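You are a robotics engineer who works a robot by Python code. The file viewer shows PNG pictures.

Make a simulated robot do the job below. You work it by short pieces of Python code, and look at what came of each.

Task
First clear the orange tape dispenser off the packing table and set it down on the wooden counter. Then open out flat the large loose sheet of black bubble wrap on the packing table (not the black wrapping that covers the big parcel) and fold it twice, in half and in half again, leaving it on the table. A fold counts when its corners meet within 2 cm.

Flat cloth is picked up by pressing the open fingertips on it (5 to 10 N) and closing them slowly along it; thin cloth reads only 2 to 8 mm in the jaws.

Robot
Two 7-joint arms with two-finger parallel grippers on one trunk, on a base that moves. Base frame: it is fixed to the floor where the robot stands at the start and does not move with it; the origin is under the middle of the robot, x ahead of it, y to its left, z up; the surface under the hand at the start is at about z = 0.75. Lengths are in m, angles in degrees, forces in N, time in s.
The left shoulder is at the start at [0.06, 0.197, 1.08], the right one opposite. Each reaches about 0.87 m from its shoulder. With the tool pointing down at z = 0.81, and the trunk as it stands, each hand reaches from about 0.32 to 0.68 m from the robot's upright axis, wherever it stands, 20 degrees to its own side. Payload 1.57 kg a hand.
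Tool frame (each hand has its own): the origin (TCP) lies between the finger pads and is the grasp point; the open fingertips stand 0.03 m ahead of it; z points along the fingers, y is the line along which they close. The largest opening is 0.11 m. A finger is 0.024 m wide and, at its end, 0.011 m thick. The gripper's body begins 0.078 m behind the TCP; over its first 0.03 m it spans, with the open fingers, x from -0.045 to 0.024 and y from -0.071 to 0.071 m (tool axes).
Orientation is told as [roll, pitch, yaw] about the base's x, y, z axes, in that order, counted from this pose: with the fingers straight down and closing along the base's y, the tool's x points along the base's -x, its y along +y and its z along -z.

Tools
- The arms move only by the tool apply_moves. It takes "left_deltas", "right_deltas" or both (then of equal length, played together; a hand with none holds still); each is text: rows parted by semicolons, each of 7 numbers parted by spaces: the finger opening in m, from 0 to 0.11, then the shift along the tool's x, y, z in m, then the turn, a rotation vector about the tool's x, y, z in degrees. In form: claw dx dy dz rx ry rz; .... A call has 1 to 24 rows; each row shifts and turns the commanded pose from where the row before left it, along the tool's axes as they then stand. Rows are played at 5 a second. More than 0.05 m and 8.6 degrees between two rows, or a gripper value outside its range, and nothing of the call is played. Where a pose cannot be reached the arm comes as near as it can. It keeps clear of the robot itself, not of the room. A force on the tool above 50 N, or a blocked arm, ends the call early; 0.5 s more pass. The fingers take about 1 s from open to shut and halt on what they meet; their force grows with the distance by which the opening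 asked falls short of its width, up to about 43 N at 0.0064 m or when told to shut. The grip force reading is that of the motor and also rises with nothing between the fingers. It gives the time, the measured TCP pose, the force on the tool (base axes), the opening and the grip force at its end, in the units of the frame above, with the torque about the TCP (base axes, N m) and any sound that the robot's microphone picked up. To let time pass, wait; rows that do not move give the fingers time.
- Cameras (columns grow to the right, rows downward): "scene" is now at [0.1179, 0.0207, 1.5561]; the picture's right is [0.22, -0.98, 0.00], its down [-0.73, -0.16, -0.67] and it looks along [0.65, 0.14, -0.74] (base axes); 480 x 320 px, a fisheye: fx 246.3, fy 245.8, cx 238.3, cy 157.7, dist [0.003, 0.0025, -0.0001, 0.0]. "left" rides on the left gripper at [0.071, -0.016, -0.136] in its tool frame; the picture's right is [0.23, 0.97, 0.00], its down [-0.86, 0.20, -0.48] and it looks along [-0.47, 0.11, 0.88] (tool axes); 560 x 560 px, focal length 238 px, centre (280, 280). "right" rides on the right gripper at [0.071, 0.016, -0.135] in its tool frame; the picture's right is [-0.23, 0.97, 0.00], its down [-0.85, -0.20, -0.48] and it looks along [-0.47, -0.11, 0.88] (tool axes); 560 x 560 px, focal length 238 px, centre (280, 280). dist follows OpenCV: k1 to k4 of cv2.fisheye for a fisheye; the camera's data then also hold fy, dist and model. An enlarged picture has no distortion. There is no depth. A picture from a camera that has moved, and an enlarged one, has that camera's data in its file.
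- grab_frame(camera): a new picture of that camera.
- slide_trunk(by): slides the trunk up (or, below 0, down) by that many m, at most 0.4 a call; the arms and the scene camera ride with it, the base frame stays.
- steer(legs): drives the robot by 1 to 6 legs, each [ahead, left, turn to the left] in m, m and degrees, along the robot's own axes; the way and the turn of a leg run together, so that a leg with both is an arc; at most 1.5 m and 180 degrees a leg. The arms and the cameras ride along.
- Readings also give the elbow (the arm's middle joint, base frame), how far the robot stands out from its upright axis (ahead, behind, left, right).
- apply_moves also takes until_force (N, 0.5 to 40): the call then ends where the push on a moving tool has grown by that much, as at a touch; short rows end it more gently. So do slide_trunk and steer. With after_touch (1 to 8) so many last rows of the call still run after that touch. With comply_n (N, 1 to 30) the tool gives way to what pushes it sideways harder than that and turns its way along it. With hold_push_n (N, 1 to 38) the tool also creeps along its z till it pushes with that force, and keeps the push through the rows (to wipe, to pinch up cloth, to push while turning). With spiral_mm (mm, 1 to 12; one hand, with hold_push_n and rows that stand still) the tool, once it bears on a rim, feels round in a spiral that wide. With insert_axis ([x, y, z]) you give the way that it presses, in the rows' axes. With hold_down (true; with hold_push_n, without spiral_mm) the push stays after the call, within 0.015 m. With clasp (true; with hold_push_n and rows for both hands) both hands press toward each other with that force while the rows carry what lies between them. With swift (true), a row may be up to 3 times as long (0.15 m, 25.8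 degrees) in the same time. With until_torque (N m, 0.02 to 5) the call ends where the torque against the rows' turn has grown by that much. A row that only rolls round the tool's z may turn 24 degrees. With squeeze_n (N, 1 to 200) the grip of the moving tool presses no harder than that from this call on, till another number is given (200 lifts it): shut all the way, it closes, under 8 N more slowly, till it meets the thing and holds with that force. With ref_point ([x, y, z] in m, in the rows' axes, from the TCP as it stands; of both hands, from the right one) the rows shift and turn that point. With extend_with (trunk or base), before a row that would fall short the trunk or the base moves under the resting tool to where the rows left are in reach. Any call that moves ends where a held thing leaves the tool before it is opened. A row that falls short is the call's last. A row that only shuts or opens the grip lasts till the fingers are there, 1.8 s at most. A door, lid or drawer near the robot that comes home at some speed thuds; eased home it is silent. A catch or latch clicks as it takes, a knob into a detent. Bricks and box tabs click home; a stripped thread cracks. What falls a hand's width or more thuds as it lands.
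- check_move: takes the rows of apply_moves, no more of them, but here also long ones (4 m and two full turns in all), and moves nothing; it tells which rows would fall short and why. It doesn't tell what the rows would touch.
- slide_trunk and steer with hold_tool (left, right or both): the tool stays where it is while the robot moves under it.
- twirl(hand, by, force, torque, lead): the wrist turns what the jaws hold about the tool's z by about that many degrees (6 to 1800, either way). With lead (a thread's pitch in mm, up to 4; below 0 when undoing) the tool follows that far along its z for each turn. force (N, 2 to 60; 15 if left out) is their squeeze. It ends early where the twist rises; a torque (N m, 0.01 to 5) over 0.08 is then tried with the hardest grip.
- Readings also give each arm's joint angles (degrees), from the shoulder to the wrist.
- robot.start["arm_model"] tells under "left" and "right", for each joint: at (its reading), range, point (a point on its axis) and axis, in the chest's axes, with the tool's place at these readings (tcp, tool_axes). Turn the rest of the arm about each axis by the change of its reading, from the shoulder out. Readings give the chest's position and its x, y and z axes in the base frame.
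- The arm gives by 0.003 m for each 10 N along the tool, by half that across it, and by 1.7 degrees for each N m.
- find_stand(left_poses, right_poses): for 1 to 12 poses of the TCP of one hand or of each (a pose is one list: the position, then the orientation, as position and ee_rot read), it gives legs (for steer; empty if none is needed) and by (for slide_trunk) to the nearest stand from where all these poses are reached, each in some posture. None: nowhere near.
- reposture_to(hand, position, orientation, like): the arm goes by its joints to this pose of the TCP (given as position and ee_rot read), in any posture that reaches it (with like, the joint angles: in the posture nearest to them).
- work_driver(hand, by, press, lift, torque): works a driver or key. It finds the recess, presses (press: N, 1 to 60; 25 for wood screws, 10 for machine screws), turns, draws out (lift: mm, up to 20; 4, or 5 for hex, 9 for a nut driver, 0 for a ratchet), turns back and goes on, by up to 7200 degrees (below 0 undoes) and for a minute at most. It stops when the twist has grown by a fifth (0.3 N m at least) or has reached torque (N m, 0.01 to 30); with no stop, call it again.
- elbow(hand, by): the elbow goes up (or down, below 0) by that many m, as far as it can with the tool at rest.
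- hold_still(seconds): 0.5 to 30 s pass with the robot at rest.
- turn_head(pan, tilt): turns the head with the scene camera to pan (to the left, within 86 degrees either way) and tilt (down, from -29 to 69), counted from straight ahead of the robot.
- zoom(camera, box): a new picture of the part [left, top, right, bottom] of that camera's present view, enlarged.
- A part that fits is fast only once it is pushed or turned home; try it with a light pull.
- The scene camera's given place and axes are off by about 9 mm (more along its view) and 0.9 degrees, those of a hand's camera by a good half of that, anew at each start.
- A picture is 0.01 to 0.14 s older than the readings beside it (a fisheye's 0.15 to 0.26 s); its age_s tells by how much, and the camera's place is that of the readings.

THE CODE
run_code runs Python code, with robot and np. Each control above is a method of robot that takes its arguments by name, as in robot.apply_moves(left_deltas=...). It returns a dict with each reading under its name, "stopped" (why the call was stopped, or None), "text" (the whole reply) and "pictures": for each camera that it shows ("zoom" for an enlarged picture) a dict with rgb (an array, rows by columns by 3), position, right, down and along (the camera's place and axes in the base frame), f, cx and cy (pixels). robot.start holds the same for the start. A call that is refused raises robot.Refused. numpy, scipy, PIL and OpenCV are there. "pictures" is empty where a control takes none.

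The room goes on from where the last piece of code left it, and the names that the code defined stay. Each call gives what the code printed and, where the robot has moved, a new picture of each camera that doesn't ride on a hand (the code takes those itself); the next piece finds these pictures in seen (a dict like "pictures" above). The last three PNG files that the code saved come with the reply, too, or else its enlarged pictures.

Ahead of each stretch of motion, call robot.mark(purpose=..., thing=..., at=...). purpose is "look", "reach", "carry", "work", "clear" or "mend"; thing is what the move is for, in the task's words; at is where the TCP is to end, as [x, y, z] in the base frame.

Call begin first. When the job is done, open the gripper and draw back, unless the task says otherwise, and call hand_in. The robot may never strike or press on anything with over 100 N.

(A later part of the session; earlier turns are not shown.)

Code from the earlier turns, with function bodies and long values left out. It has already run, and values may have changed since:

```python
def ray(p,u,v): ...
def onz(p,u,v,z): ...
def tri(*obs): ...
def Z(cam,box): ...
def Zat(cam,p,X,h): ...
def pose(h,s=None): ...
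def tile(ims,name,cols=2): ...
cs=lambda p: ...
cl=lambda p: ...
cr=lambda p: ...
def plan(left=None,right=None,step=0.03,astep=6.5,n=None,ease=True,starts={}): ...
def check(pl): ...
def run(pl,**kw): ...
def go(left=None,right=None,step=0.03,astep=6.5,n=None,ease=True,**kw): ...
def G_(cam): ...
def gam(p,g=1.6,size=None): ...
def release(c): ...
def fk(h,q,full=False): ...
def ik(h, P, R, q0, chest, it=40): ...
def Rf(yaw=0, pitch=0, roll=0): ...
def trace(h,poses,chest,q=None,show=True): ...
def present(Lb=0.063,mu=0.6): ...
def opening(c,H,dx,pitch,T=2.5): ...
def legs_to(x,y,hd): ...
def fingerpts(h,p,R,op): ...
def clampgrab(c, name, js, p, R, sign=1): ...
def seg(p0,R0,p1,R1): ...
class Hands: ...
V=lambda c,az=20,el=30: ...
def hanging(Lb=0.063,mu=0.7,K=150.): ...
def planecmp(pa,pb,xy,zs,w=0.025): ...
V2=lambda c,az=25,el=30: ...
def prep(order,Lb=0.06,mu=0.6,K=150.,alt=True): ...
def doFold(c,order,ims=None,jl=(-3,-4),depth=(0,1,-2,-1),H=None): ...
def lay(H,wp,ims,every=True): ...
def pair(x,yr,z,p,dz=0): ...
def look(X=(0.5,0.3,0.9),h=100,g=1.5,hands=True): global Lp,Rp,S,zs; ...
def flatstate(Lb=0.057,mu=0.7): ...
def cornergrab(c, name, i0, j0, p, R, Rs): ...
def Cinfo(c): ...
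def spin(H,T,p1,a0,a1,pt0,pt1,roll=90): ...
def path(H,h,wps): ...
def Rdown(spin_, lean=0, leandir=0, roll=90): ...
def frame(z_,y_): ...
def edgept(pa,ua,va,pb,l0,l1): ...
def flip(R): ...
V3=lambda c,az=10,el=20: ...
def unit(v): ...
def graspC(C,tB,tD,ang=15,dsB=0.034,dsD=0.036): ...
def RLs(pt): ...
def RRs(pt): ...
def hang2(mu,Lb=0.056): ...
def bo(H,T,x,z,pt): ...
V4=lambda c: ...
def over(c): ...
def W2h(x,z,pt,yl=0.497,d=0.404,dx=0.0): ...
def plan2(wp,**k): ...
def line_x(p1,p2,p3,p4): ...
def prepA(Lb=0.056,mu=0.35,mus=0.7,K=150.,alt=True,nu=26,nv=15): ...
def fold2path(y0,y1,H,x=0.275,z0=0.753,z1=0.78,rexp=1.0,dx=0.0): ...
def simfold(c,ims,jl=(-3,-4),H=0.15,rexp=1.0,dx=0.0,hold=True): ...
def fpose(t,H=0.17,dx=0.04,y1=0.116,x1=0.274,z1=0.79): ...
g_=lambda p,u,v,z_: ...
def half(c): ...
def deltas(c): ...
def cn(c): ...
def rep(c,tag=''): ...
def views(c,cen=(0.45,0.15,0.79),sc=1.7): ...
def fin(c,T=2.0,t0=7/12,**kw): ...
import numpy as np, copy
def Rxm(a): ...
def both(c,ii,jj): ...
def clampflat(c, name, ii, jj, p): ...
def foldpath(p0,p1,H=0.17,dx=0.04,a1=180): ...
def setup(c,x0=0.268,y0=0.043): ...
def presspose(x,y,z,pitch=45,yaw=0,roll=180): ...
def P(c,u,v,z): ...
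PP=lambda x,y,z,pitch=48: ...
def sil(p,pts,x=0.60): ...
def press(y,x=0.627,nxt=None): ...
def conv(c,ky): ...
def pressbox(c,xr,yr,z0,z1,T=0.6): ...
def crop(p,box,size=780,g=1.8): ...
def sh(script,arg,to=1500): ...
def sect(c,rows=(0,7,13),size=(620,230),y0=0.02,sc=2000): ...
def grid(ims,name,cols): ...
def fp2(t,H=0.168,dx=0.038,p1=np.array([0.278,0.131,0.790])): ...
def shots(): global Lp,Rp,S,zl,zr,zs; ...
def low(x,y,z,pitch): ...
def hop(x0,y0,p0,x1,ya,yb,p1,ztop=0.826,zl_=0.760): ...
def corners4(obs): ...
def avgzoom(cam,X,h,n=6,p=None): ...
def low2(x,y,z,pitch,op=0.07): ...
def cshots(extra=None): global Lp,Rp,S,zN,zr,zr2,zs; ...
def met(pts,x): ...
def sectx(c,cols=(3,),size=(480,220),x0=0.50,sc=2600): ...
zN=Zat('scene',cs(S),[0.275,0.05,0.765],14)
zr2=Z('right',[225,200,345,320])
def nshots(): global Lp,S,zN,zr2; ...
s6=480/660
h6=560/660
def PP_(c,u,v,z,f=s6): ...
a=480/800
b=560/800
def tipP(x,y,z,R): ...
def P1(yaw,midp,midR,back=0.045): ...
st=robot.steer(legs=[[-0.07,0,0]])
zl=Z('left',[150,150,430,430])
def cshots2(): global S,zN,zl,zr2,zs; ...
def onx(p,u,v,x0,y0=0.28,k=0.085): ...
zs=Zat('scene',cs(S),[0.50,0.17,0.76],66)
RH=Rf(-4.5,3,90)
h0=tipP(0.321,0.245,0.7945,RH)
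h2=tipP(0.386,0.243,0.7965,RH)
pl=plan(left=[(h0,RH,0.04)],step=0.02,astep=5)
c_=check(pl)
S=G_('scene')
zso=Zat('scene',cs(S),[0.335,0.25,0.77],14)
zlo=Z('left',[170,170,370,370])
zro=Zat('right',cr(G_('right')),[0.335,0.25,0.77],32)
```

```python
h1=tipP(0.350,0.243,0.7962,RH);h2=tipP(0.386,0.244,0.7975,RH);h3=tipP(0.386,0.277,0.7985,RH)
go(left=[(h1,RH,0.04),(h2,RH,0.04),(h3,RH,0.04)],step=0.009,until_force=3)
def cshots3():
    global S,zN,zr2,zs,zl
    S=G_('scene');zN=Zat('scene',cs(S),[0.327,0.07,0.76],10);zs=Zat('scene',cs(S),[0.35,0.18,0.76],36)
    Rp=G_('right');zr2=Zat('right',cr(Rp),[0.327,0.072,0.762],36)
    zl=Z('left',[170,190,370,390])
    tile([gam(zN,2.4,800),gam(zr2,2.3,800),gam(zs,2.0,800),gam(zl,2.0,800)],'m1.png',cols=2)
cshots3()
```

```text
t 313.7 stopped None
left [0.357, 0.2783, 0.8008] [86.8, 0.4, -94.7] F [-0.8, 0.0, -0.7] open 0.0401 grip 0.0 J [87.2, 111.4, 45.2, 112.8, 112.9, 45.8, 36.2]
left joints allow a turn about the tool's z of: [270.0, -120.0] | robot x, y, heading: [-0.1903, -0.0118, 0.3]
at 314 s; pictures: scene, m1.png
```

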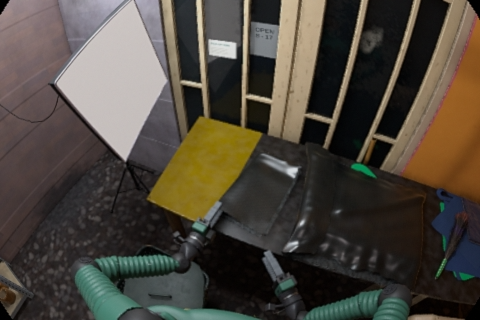

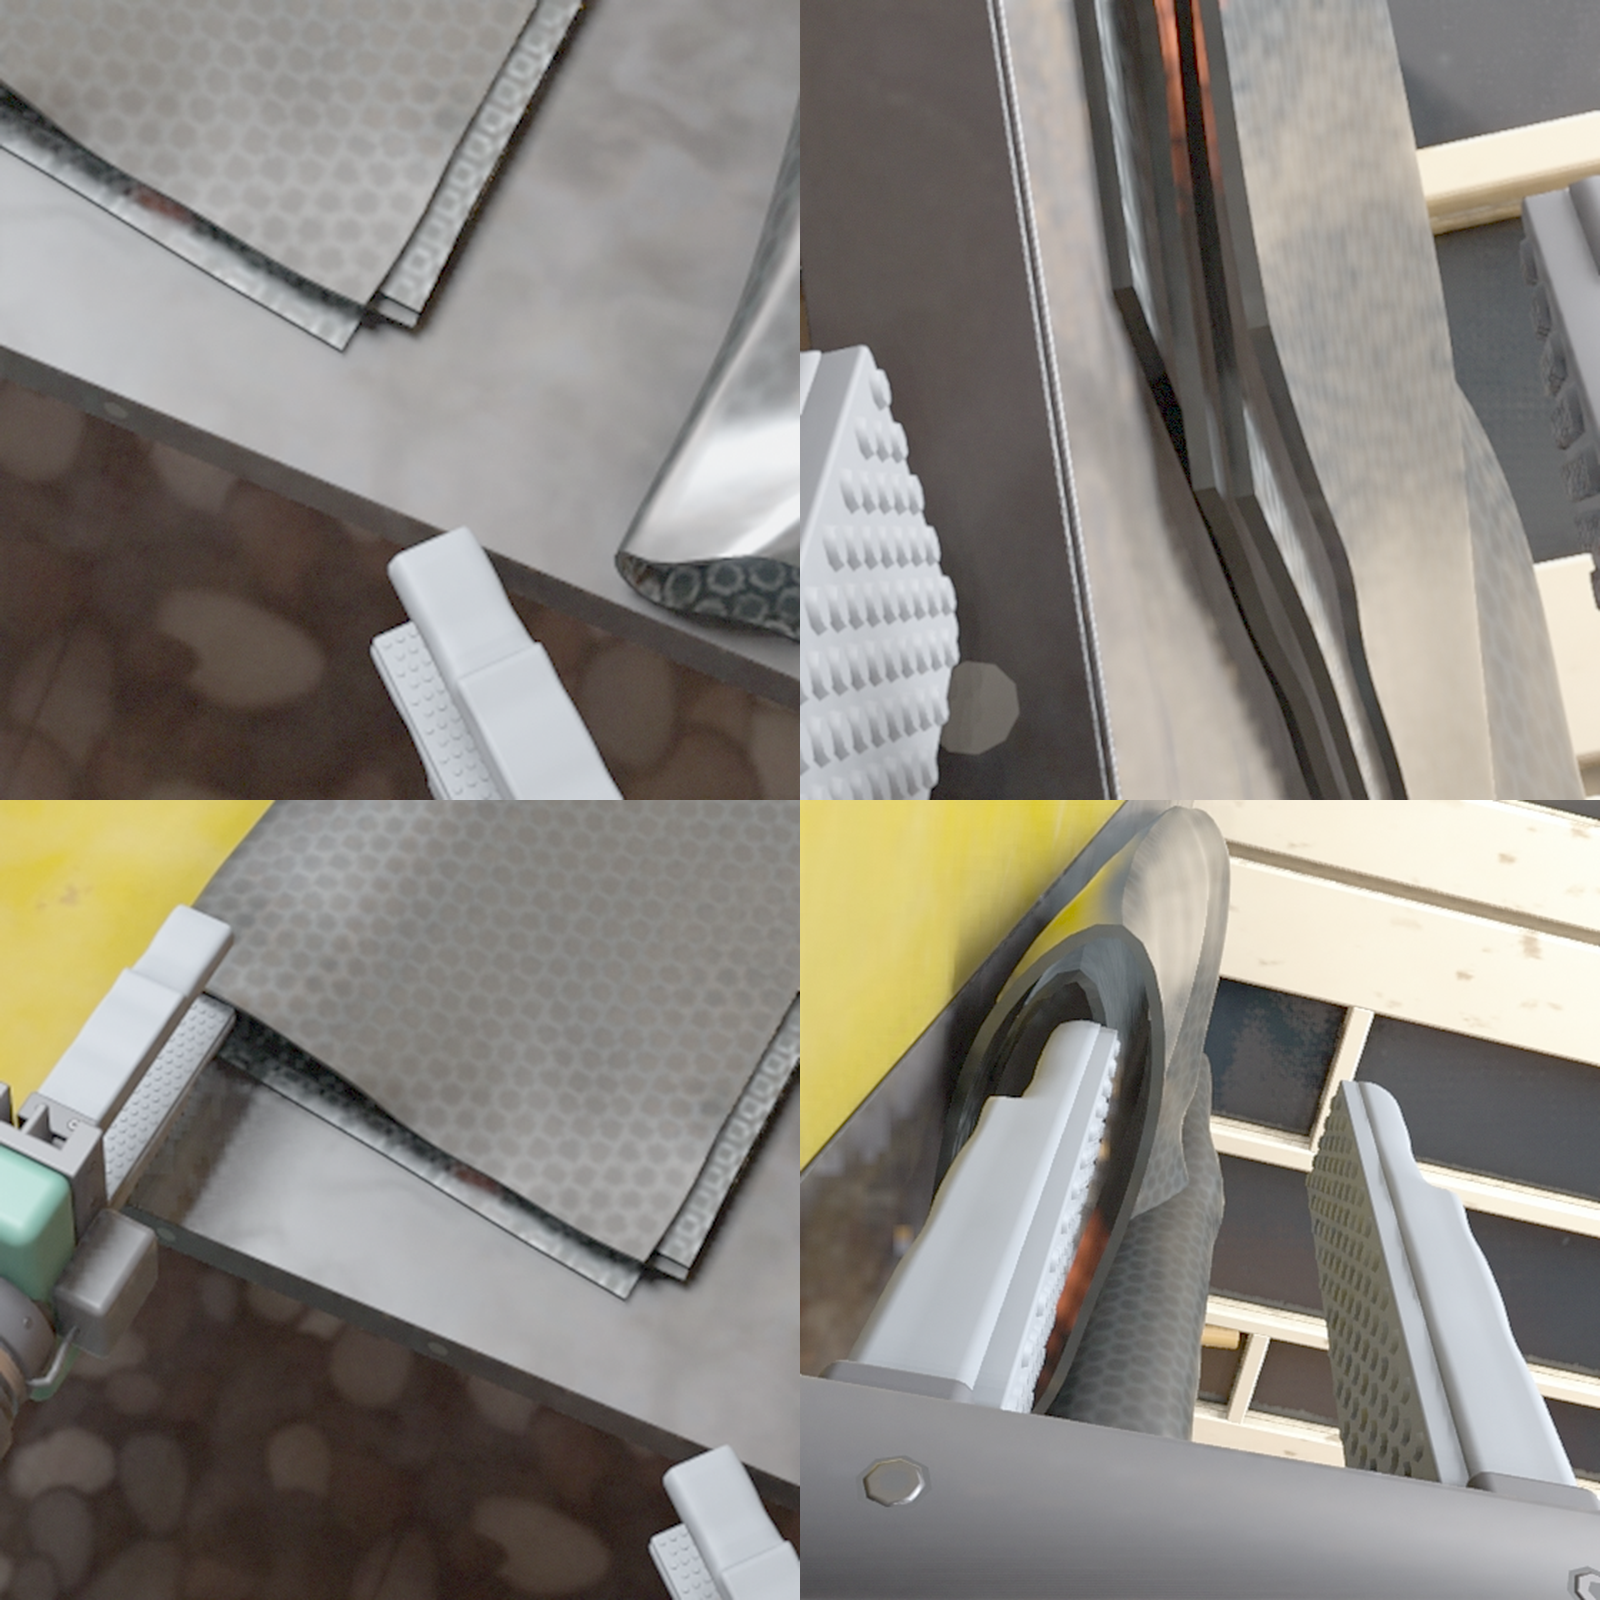

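```python
C4=corners4([(cs(zN),{'A':(343,351),'B':(413,327),'C':(416,313),'D':(365,305)},a),(cr(zr2),{'A':(323,290),'B':(405,490),'C':(445,496),'D':(458,329)},b)])
for u,v,z in [(205,192,0.787),(232,208,0.787),(300,248,0.783),(400,325,0.772),(220,258,0.753),(300,308,0.753)]:
    print(np.round(onz(cs(zs),u*a,v*a,z),4))
zro=Zat('right',cr(G_('right')),[0.37,0.27,0.775],30);zlo=Z('left',[195,205,285,295]);zs_=Zat('scene',cs(S),[0.55,0.15,0.76],60)
tile([gam(zlo,2.6,660),gam(zs_,1.8,660),gam(zro,2.2,660)],'m1.png',cols=3)
```

```text
A [0.3406 0.0914 0.7542] [0.0002, 0.0002]
B [0.3541 0.074  0.7576] [0.0003, 0.0003]
C [0.357  0.0739 0.7612] [0.0006, 0.0006]
D [0.351  0.0889 0.766 ] [0.0002, 0.0002]
AB [ 13.5 -17.4   3.4] plan 22.0  3D 22.3
AC [ 16.4 -17.5   7. ] plan 24.0  3D 25.0
AD [10.4 -2.5 11.8] plan 10.7  3D 15.9
BC [ 2.9 -0.1  3.6] plan 2.9  3D 4.6
BD [-3.1 14.9  8.4] plan 15.2  3D 17.4
CD [-6.  15.   4.8] plan 16.2  3D 16.9
[0.3814 0.276  0.787 ]
[0.3789 0.2637 0.787 ]
[0.375  0.2341 0.783 ]
[0.3653 0.1896 0.772 ]
[0.3757 0.2686 0.753 ]
[0.3676 0.2313 0.753 ]
at 314 s; pictures: m1.png
```

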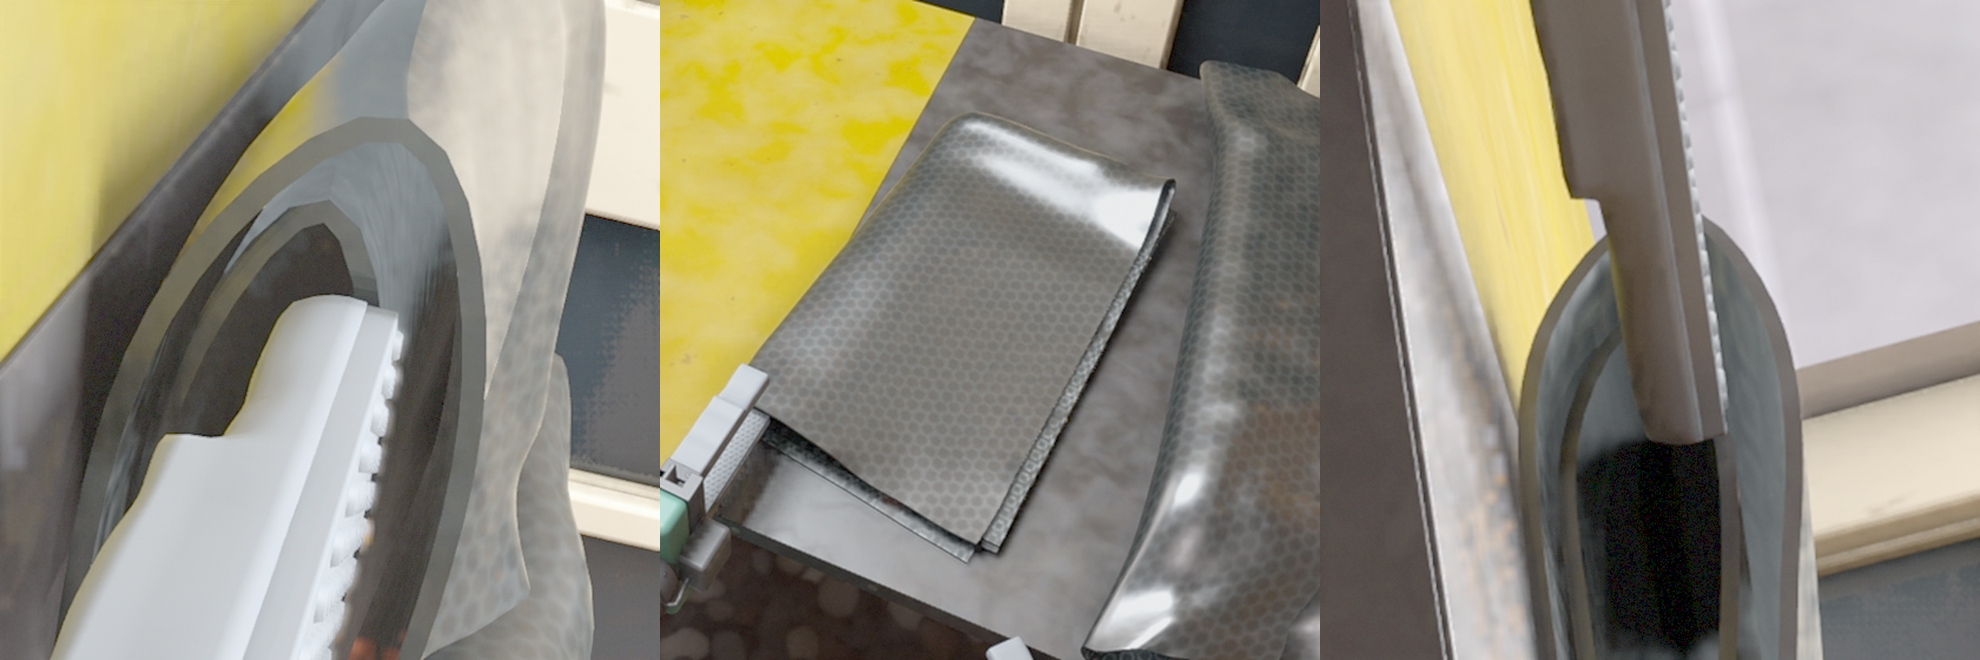

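```python
pl_,Rl=pose('left');tip=pl_+0.03*Rl[:,2];print(tip, tip-0.02*Rl[:,1]+0.012*Rl[:,0], tip-0.031*Rl[:,1]+0.012*Rl[:,0])
for nm,pts,x0 in (('finger',[(398,313),(365,302),(290,302)],0.3875),('inner inside',[(318,224),(270,245),(225,305),(185,395),(340,250),(352,290)],0.3885),('outer mid',[(385,130),(270,180),(170,300),(100,460),(440,170),(475,330),(465,480)],0.381)):
    print(nm)
    for u,v in pts: print((u,v),onx(cl(zlo),u*h6,v*h6,x0,k=0.19 if nm!='finger' else 0.08))
for u,v,z in [(513,183,0.785),(515,212,0.755),(545,200,0.76),(538,290,0.76),(305,115,0.77)]: print(np.round(onz(cs(zs_),u*s6,v*s6,z),3))
```

```text
[0.3869 0.2759 0.7991] [0.3867 0.288  0.7792] [0.3861 0.2882 0.7683]
finger
(398, 313) [0.3881 0.2871 0.779 ]
(365, 302) [0.3881 0.2874 0.7756]
(290, 302) [0.388  0.2856 0.7682]
inner inside
(318, 224) [0.391  0.2932 0.7694]
(270, 245) [0.3904 0.2901 0.7651]
(225, 305) [0.3891 0.2831 0.7616]
(185, 395) [0.3871 0.2729 0.7589]
(340, 250) [0.3906 0.2912 0.772 ]
(352, 290) [0.3899 0.2875 0.7739]
outer mid
(385, 130) [0.386  0.3062 0.7752]
(270, 180) [0.3847 0.2993 0.7654]
(170, 300) [0.3821 0.2859 0.7577]
(100, 460) [0.3788 0.2682 0.753 ]
(440, 170) [0.3855 0.3038 0.7809]
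(475, 330) [0.3828 0.2897 0.7872]
(465, 480) [0.38   0.2746 0.7892]
[0.734 0.03  0.785]
[0.729 0.021 0.755]
[ 0.749 -0.001  0.76 ]
[ 0.644 -0.015  0.76 ]
[0.76  0.232 0.77 ]
at 314 s; pictures: none, as the robot has not moved
```

```python
RH=Rf(-10,3,90)
k0=tipP(0.380,0.272,0.7965,RH);k1=tipP(0.377,0.256,0.7935,RH)
robot.mark(purpose='mend',thing='black bubble wrap sheet',at=[float(v) for v in tipP(0.403,0.2515,0.7935,RH)])
go(left=[(k0,Rf(-7,3,90),0.04),(k1,RH,0.04)],n=5)
def hshots():
    global S,zso,zlo,zro
    S=G_('scene');zso=Zat('scene',cs(S),[0.385,0.25,0.77],14);zlo=Z('left',[180,200,300,320]);zro=Zat('right',cr(G_('right')),[0.38,0.26,0.772],26)
    tile([gam(zlo,2.6,660),gam(zso,2.4,660),gam(zro,2.4,660)],'m1.png',cols=3)
hshots()
```

```text
t 315.2 stopped None
left [0.3474, 0.2626, 0.7967] [87.4, 0.2, -99.9] F [-0.2, -1.0, 0.7] open 0.0401 grip 0.1 J [87.1, 110.5, 43.3, 111.9, 105.5, 43.3, 43.0]
left joints allow a turn about the tool's z of: [270.0, -140.0] | robot x, y, heading: [-0.1903, -0.0118, 0.3]
at 315 s; pictures: scene, m1.png
```

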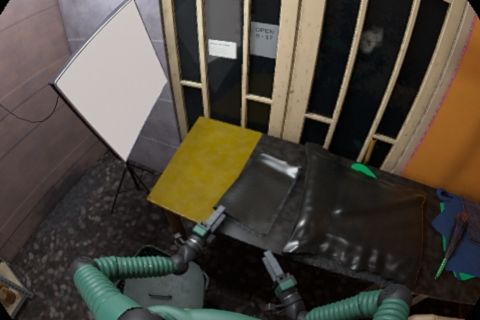

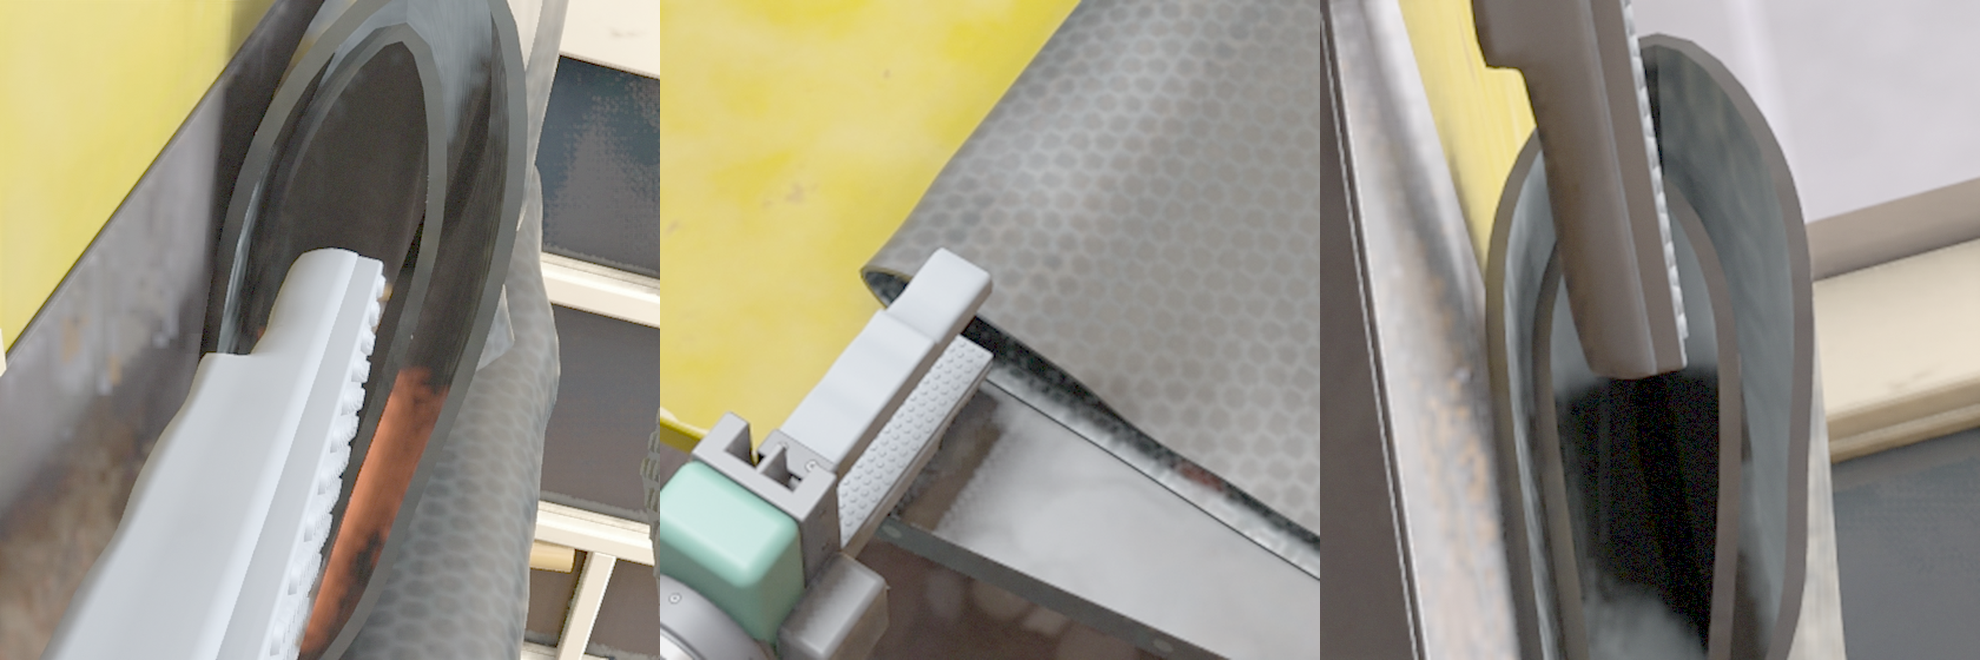

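```python
k2=tipP(0.4025,0.2530,0.7938,RH)
go(left=[(k2,RH,0.04)],n=5,ease=False)
hshots()
```

```text
t 316.5 stopped None
left [0.3729, 0.2573, 0.7934] [86.8, -0.2, -100.0] F [-0.1, 0.3, 1.3] open 0.0401 grip 0.1 J [83.3, 111.8, 46.6, 108.4, 108.2, 41.9, 42.7]
left joints allow a turn about the tool's z of: [270.0, -140.0] | robot x, y, heading: [-0.1904, -0.0118, 0.3]
at 317 s; pictures: scene, m1.png
```

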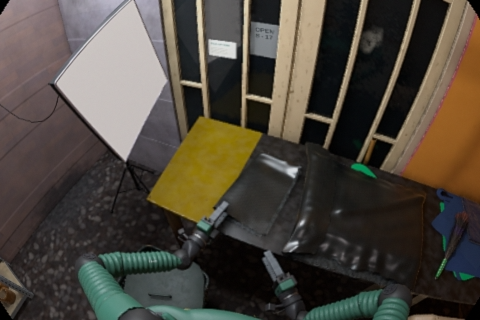

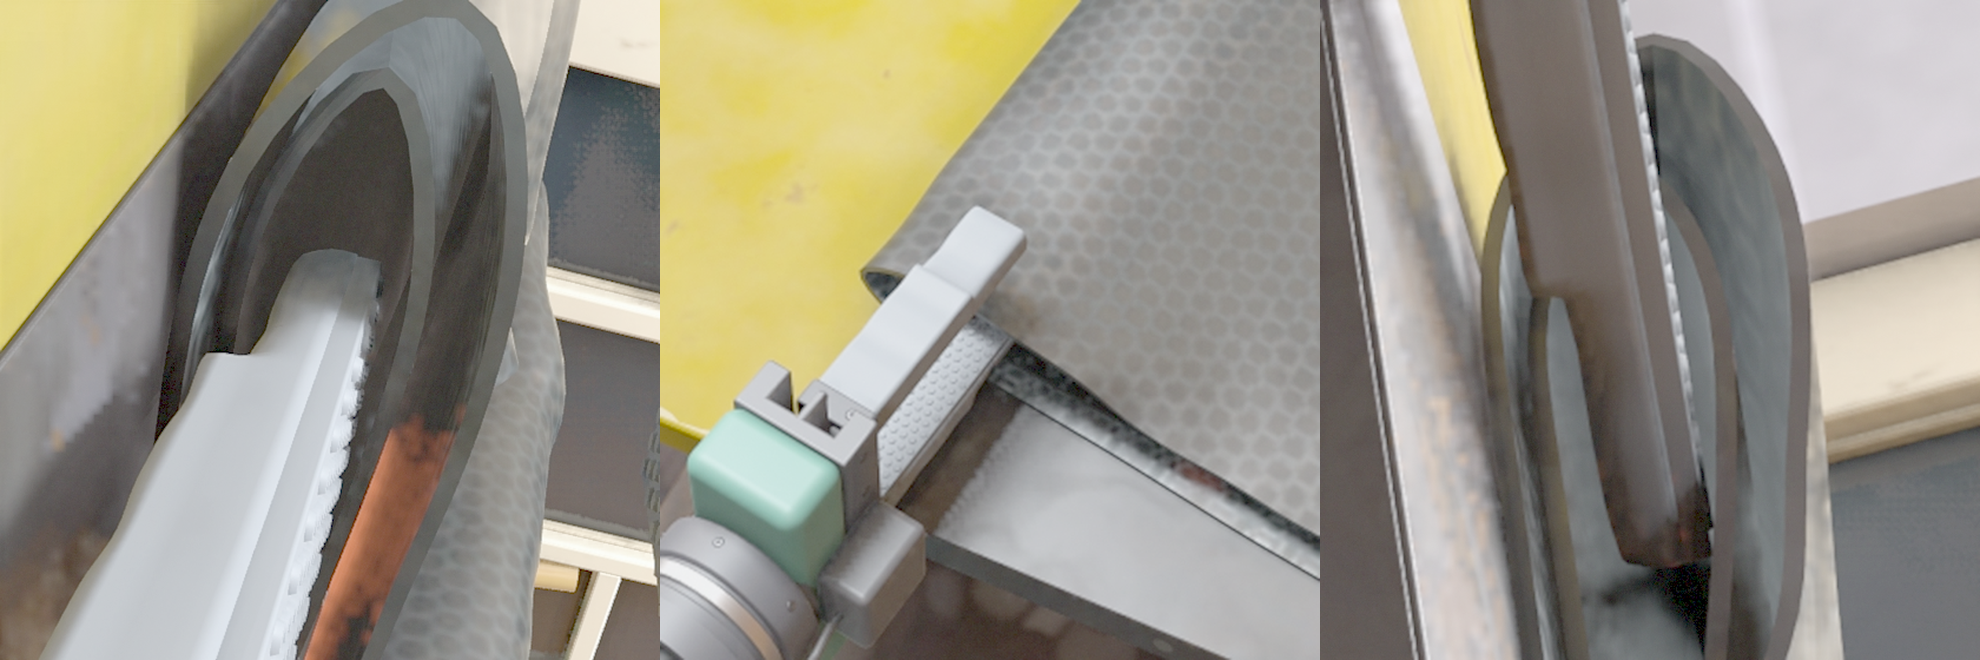

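```python
k3=tipP(0.4045,0.278,0.7960,RH);k4=tipP(0.405,0.291,0.7975,RH)
go(left=[(k3,RH,0.04),(k4,RH,0.04)],n=8,until_force=3)
def cshots3(X=[0.352,0.085,0.76]):
    global S,zN,zr2,zs,zl
    S=G_('scene');zN=Zat('scene',cs(S),X,10);zs=Zat('scene',cs(S),[0.54,0.16,0.76],60)
    Rp=G_('right');zr2=Zat('right',cr(Rp),X,36)
    zl=Z('left',[180,200,300,320])
    tile([gam(zN,2.4,800),gam(zr2,2.3,800),gam(zs,1.8,800),gam(zl,2.4,800)],'m1.png',cols=2)
cshots3()
```

```text
t 318.8 stopped None
left [0.3758, 0.2964, 0.8001] [86.8, -0.3, -100.0] F [0.0, -0.5, 0.2] open 0.0401 grip 0.1 J [85.7, 108.9, 47.7, 106.2, 103.3, 38.6, 50.6]
left joints allow a turn about the tool's z of: [280.0, -120.0] | robot x, y, heading: [-0.1903, -0.0118, 0.3]
at 319 s; pictures: scene, m1.png
```

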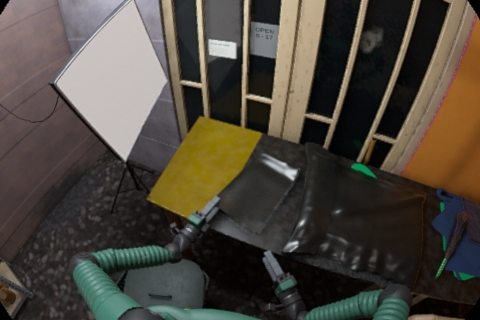

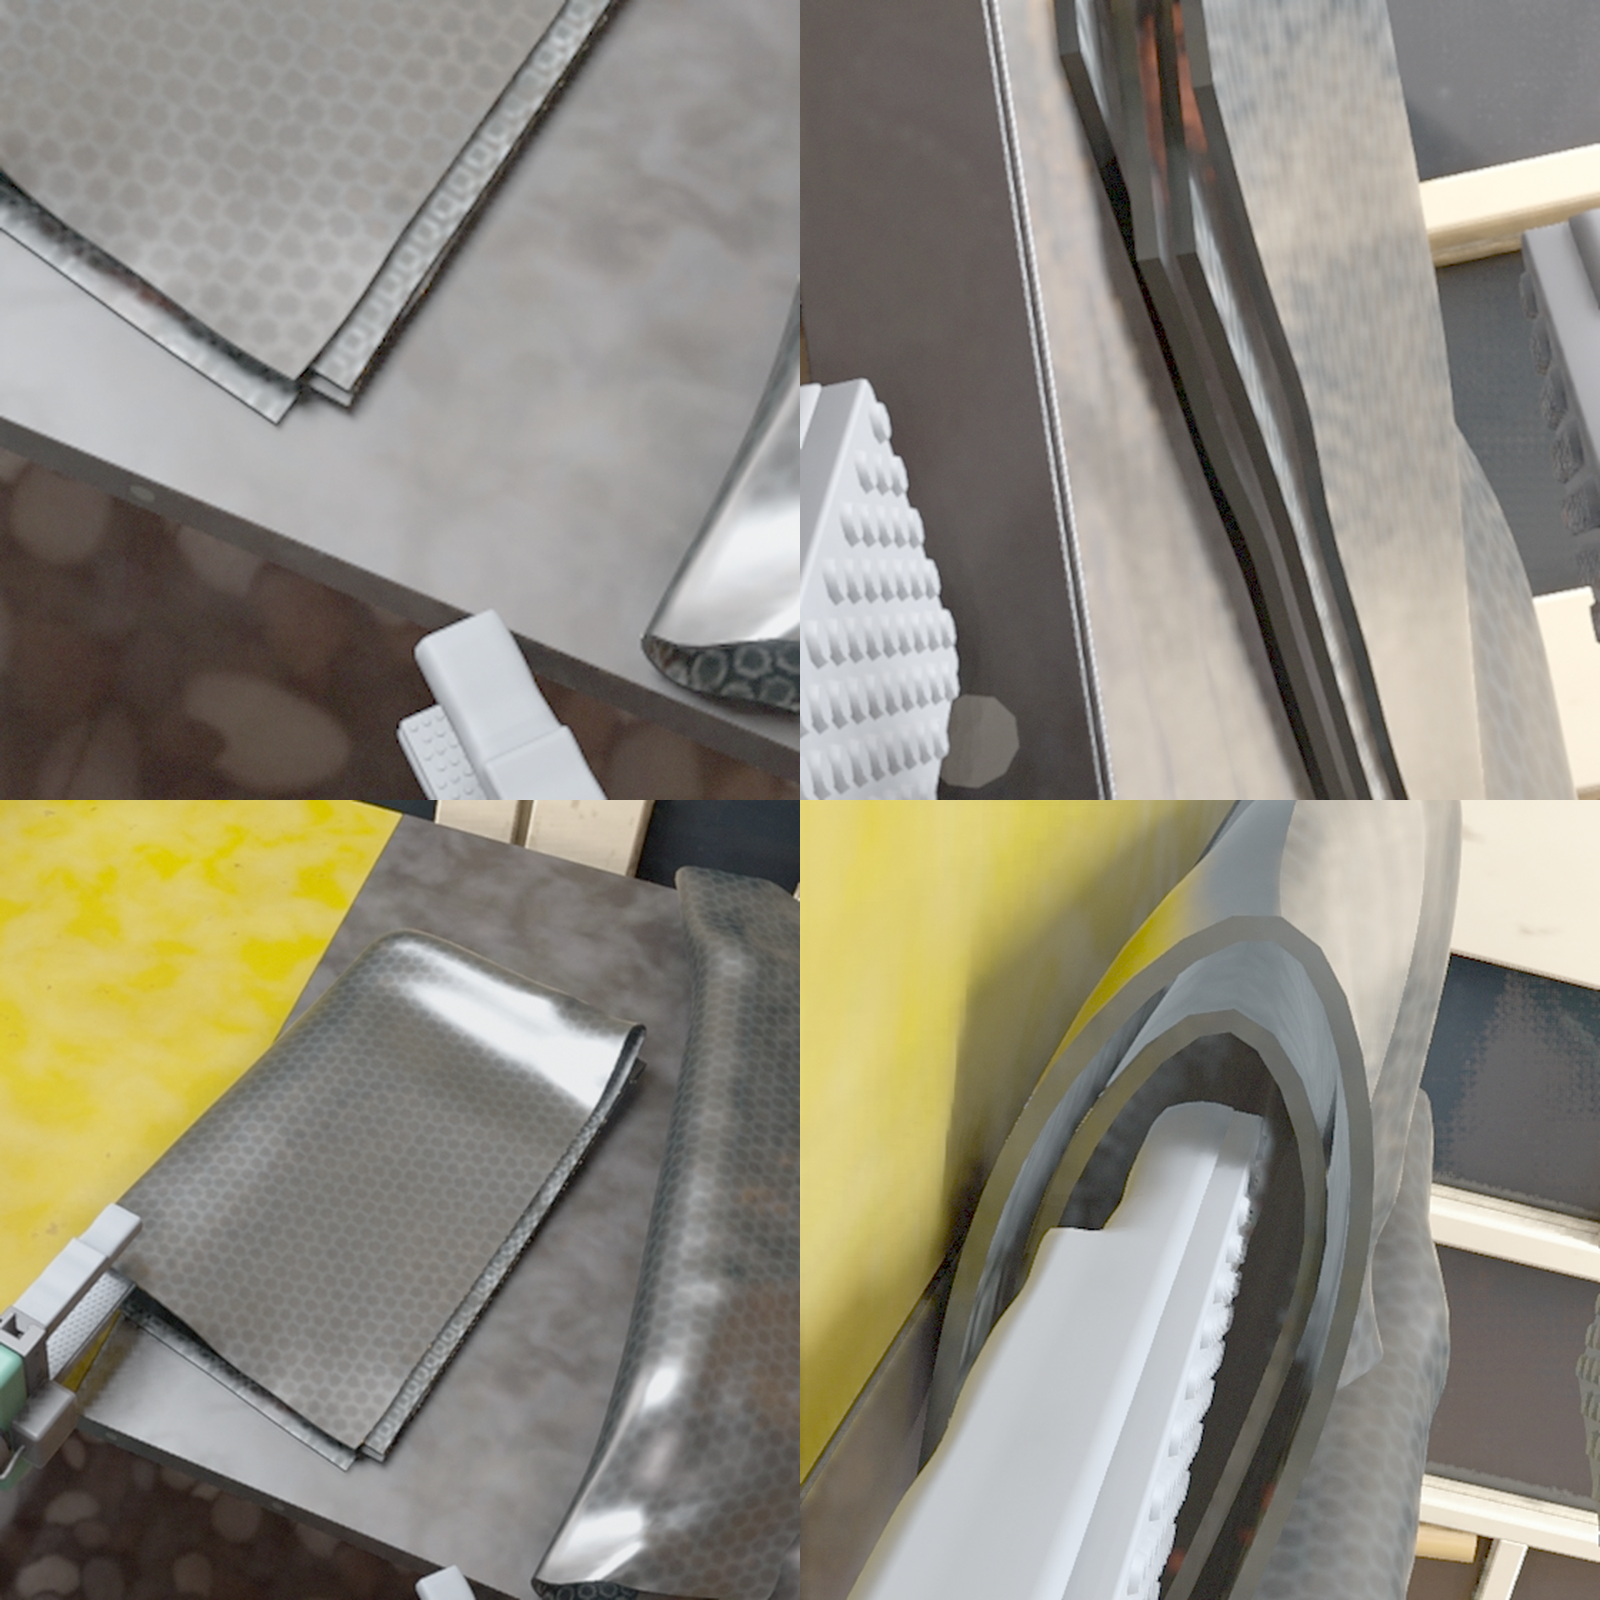

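```python
C4=corners4([(cs(zN),{'A':(277,424),'B':(348,406),'C':(351,392),'D':(296,383)},a),(cr(zr2),{'A':(272,55),'B':(348,260),'C':(387,256),'D':(404,88)},b)])
for nm,u,v,z in [('A edge',0,232,0.754),('A edge',140,330,0.754),('D edge',150,293,0.767),('D edge',220,342,0.7665),('D edge',0,170,0.772)]:
    print(nm,np.round(onz(cs(zN),u*a,v*a,z),4))
def pinR(x,y,z,yaw,pitch,op):
    R=Rf(yaw,pitch,90);return (np.array([x,y,z])-0.03*R[:,2]+(op/2+0.011)*R[:,1],R,op)
for yaw,pitch in ((0,30),(-10,30),(10,35)):
    w=[pinR(0.305,0.09,0.785,22,pitch*0.6,0.04),pinR(0.338,0.128,0.768,yaw,pitch,0.036),pinR(0.340,0.128,0.752,yaw,pitch,0.036)]
    check(plan(right=w))
print(np.round(Rf(0,30,90),3))
```

```text
A [0.333  0.1178 0.7544] [0.0004, 0.0004]
B [0.3449 0.0998 0.7572] [0.0003, 0.0003]
C [0.3475 0.1003 0.761 ] [0.0, 0.0]
D [0.3416 0.1157 0.7662] [0.0003, 0.0003]
AB [ 11.9 -18.    2.8] plan 21.6  3D 21.8
AC [ 14.5 -17.5   6.6] plan 22.7  3D 23.7
AD [ 8.6 -2.1 11.8] plan 8.9  3D 14.8
BC [2.6 0.5 3.8] plan 2.6  3D 4.6
BD [-3.3 15.9  9. ] plan 16.2  3D 18.6
CD [-5.9 15.4  5.2] plan 16.5  3D 17.3
A edge [0.3601 0.2195 0.754 ]
A edge [0.3457 0.167  0.754 ]
D edge [0.3518 0.1664 0.767 ]
D edge [0.345  0.1413 0.7665]
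D edge [0.3705 0.2238 0.772 ]
11 rows: every row is in reach
13 rows: every row is in reach
10 rows: every row is in reach
[[-0.     0.5    0.866]
 [ 1.     0.     0.   ]
 [-0.     0.866 -0.5  ]]
at 319 s; pictures: scene
```

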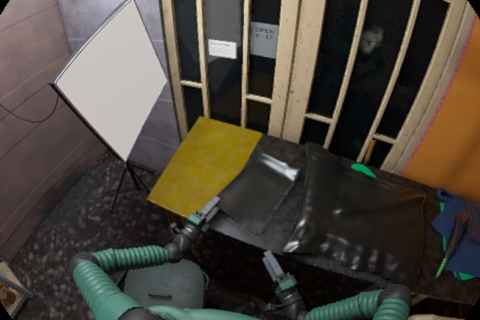

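```python
wP=pinR(0.3409,0.1303,0.750,-6,30,0.036)
w=[pinR(0.288,0.075,0.780,26,16,0.04),pinR(0.326,0.132,0.764,-6,30,0.036)]
pl=plan(right=w,step=0.03,astep=6.5);c_=check(pl)
robot.mark(purpose='mend',thing='black bubble wrap sheet',at=[float(v) for v in wP[0]])
if 'every row is in reach' in c_['text']: run(pl)
S=G_('scene');zN=Zat('scene',cs(S),[0.338,0.125,0.76],8);zr2=Z('right',[215,235,315,335]);Lp=G_('left');zl=Zat('left',cl(Lp),[0.338,0.13,0.76],30)
tile([gam(zN,2.2,660),gam(zr2,2.2,660),gam(zl,2.2,660)],'m1.png',cols=3)
```

```text
12 rows: every row is in reach
t 321.8 stopped None
right [0.3139, 0.1319, 0.8041] [60.0, 0.2, -96.3] F [-0.3, 0.0, 0.3] open 0.0363 grip 0.2 J [-4.0, 117.1, 81.4, 95.9, 4.6, -104.2, 14.7]
right joints allow a turn about the tool's z of: [0.0, -210.0] | robot x, y, heading: [-0.1903, -0.0118, 0.3]
at 322 s; pictures: scene, m1.png
```

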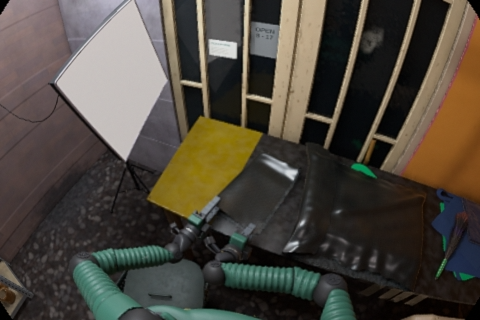

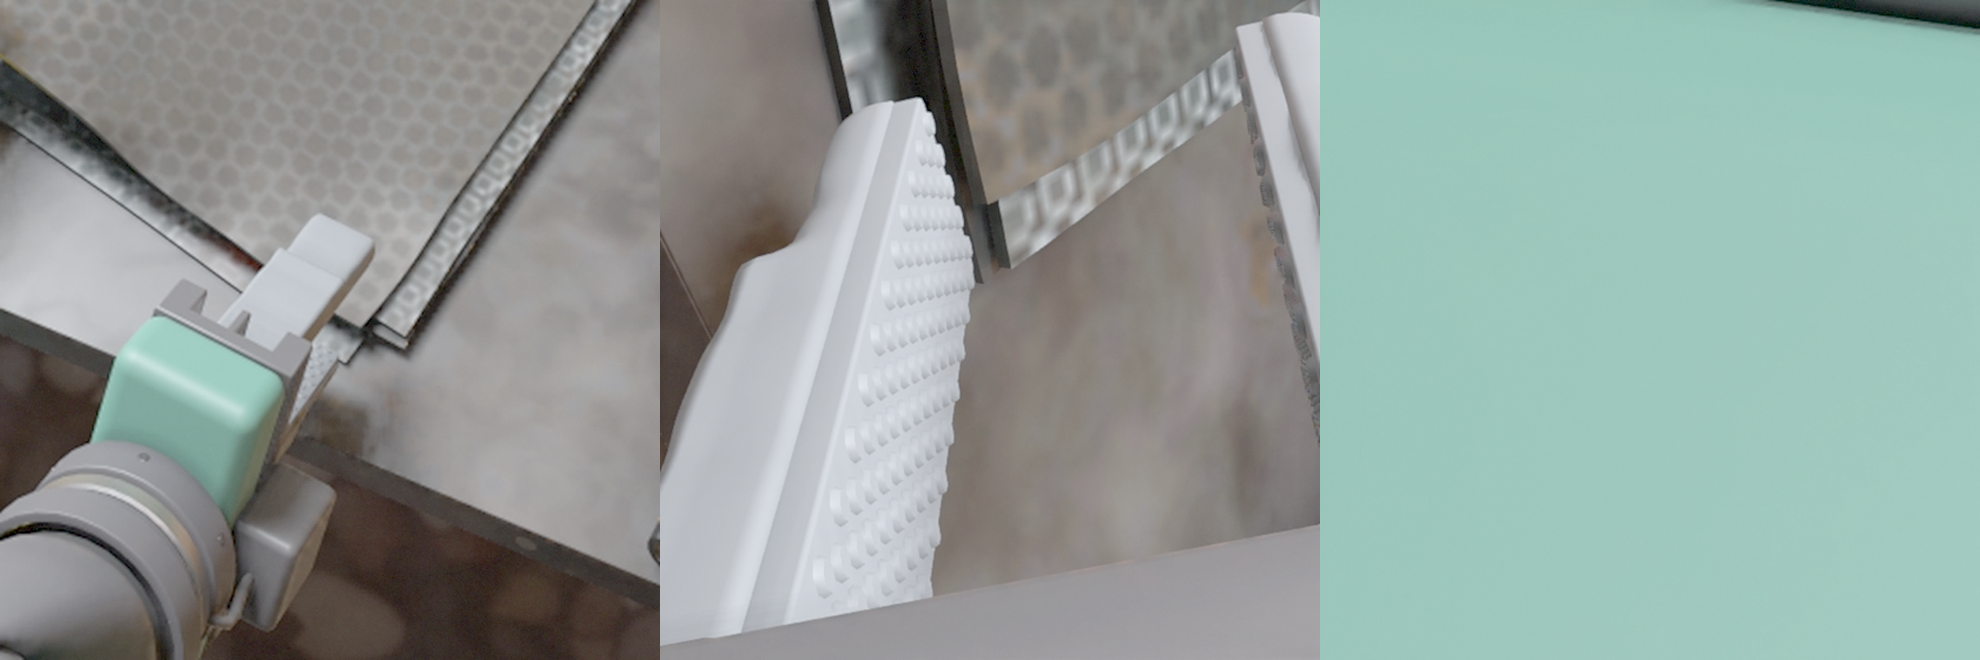

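```python
c=cr(zr2)
for nm,u,v,z in [('A top edge',172,0,0.7553),('A top edge',193,105,0.7553),('D',325,204,0.7675),('C',350,266,0.762)]:
    print(nm,np.round(onz(c,u*h6,v*h6,z),4))
w1=pinR(0.3405,0.1303,0.7565,-6,30,0.036)
go(right=[w1],n=3,ease=False,quiet=True)
go(right=[pinR(0.3409,0.1303,0.7495,-6,30,0.036)],n=7,ease=False,until_force=3)
S=G_('scene');zN=Zat('scene',cs(S),[0.338,0.125,0.76],8);zr2=Z('right',[215,235,315,335]);zr=Z('right',[120,60,400,340])
tile([gam(zN,2.2,660),gam(zr2,2.4,660),gam(zr,2.2,660)],'m1.png',cols=3)
p,R=pose('right');print(p+0.03*R[:,2]-0.029*R[:,1])
```

```text
A top edge [0.3436 0.1485 0.7553]
A top edge [0.3398 0.1352 0.7553]
D [0.3434 0.1176 0.7675]
C [0.3496 0.1023 0.762 ]
t 324.5 stopped stopped in row 6 (right hand): the force on the tool changed by as much as was asked; the commanded pose now lies on the row's line, as far along as the tool got
right [0.3295, 0.1324, 0.7951] [60.1, 0.1, -95.9] F [1.2, 0.4, 2.6] open 0.0361 grip 0.0 J [-3.8, 117.0, 80.7, 92.5, 4.5, -100.3, 14.7]
right joints allow a turn about the tool's z of: [0.0, -210.0] | robot x, y, heading: [-0.1904, -0.0118, 0.3] | stopped in row 6 (right hand): the force on the tool changed by as much as was asked; the commanded pose now lies on the row's line, as far along as the tool got
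[0.341  0.1313 0.755 ]
at 324 s; pictures: scene, m1.png
```

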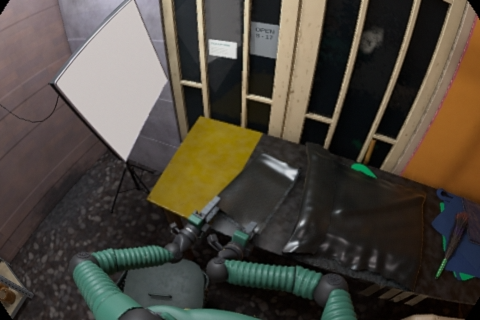

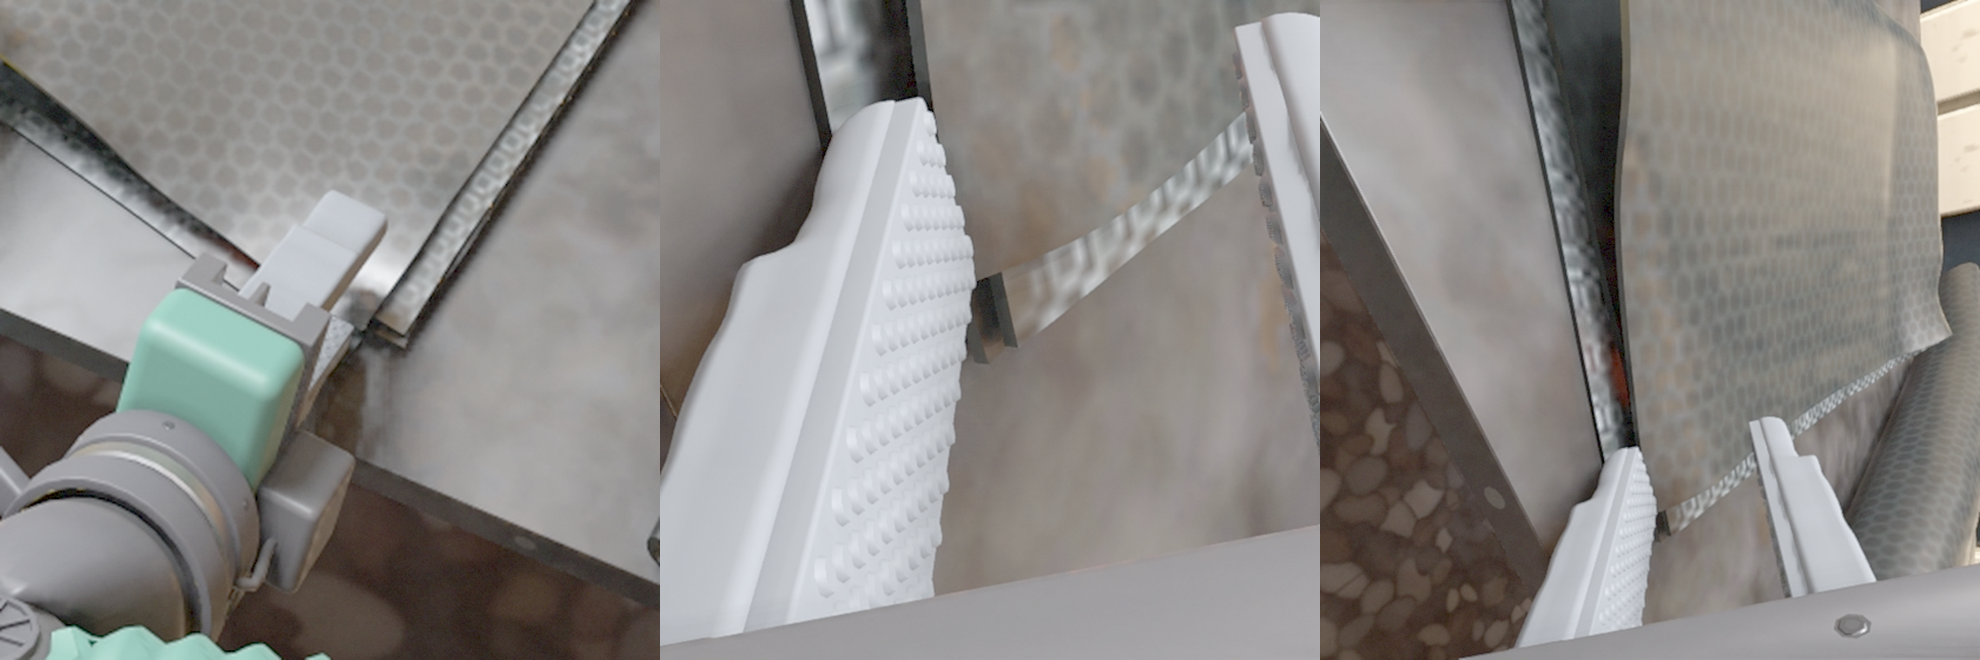

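```python
k5=tipP(0.4068,0.302,0.7975,RH)
robot.mark(purpose='mend',thing='black bubble wrap sheet',at=[float(v) for v in k5])
go(left=[(k5,RH,0.04)],n=5,ease=False,until_force=3)
print(st['right_contact_force'])
def pshots():
    global S,zN,zr2,zl
    S=G_('scene');zN=Zat('scene',cs(S),[0.338,0.125,0.76],8);zr2=Z('right',[215,235,315,335]);zl=Z('left',[180,200,300,320])
    tile([gam(zN,2.2,660),gam(zr2,2.4,660),gam(zl,2.4,660)],'m1.png',cols=3)
pshots()
```

```text
t 325.8 stopped None
left [0.3764, 0.308, 0.7988] [86.8, -0.2, -100.0] F [-0.4, -1.2, -0.5] open 0.0401 grip 0.1 J [85.8, 108.3, 47.7, 104.8, 101.5, 38.3, 53.4]
left joints allow a turn about the tool's z of: [280.0, -120.0] | robot x, y, heading: [-0.1903, -0.0118, 0.3]
[0.3, -0.2, 2.6]
at 326 s; pictures: scene, m1.png
```

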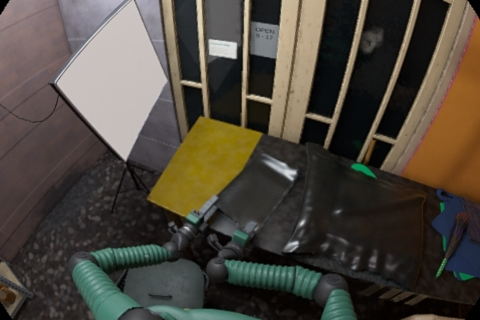

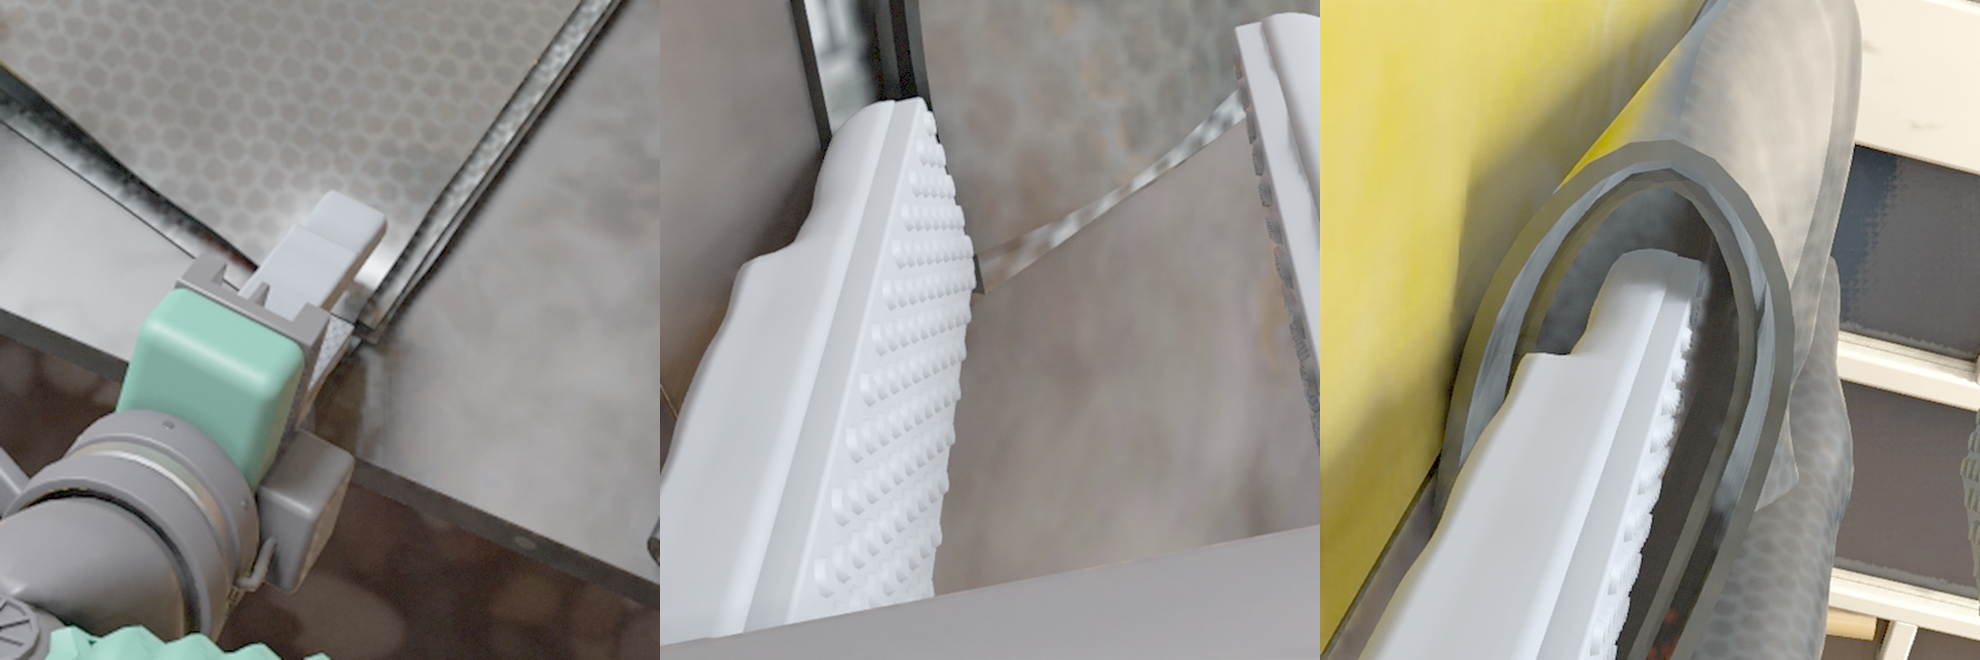

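```python
zN2=Zat('scene',cs(S),[0.340,0.112,0.76],4);tile([gam(zN2,2.4,800)],'m1.png',cols=1)
for nm,u,v,z in [('B',378,344,0.7575),('C',373,329,0.7605),('A0',345,362,0.754)]:
    print(nm,PP_(cs(zN),u,v,z))
print('C',onz(cr(zr2),325*h6,291*h6,0.762))
```

```text
B [0.3428 0.1097 0.7575]
C [0.3461 0.113  0.7605]
A0 [0.3335 0.1189 0.754 ]
C [0.3507 0.1112 0.762 ]
at 326 s; pictures: m1.png
```

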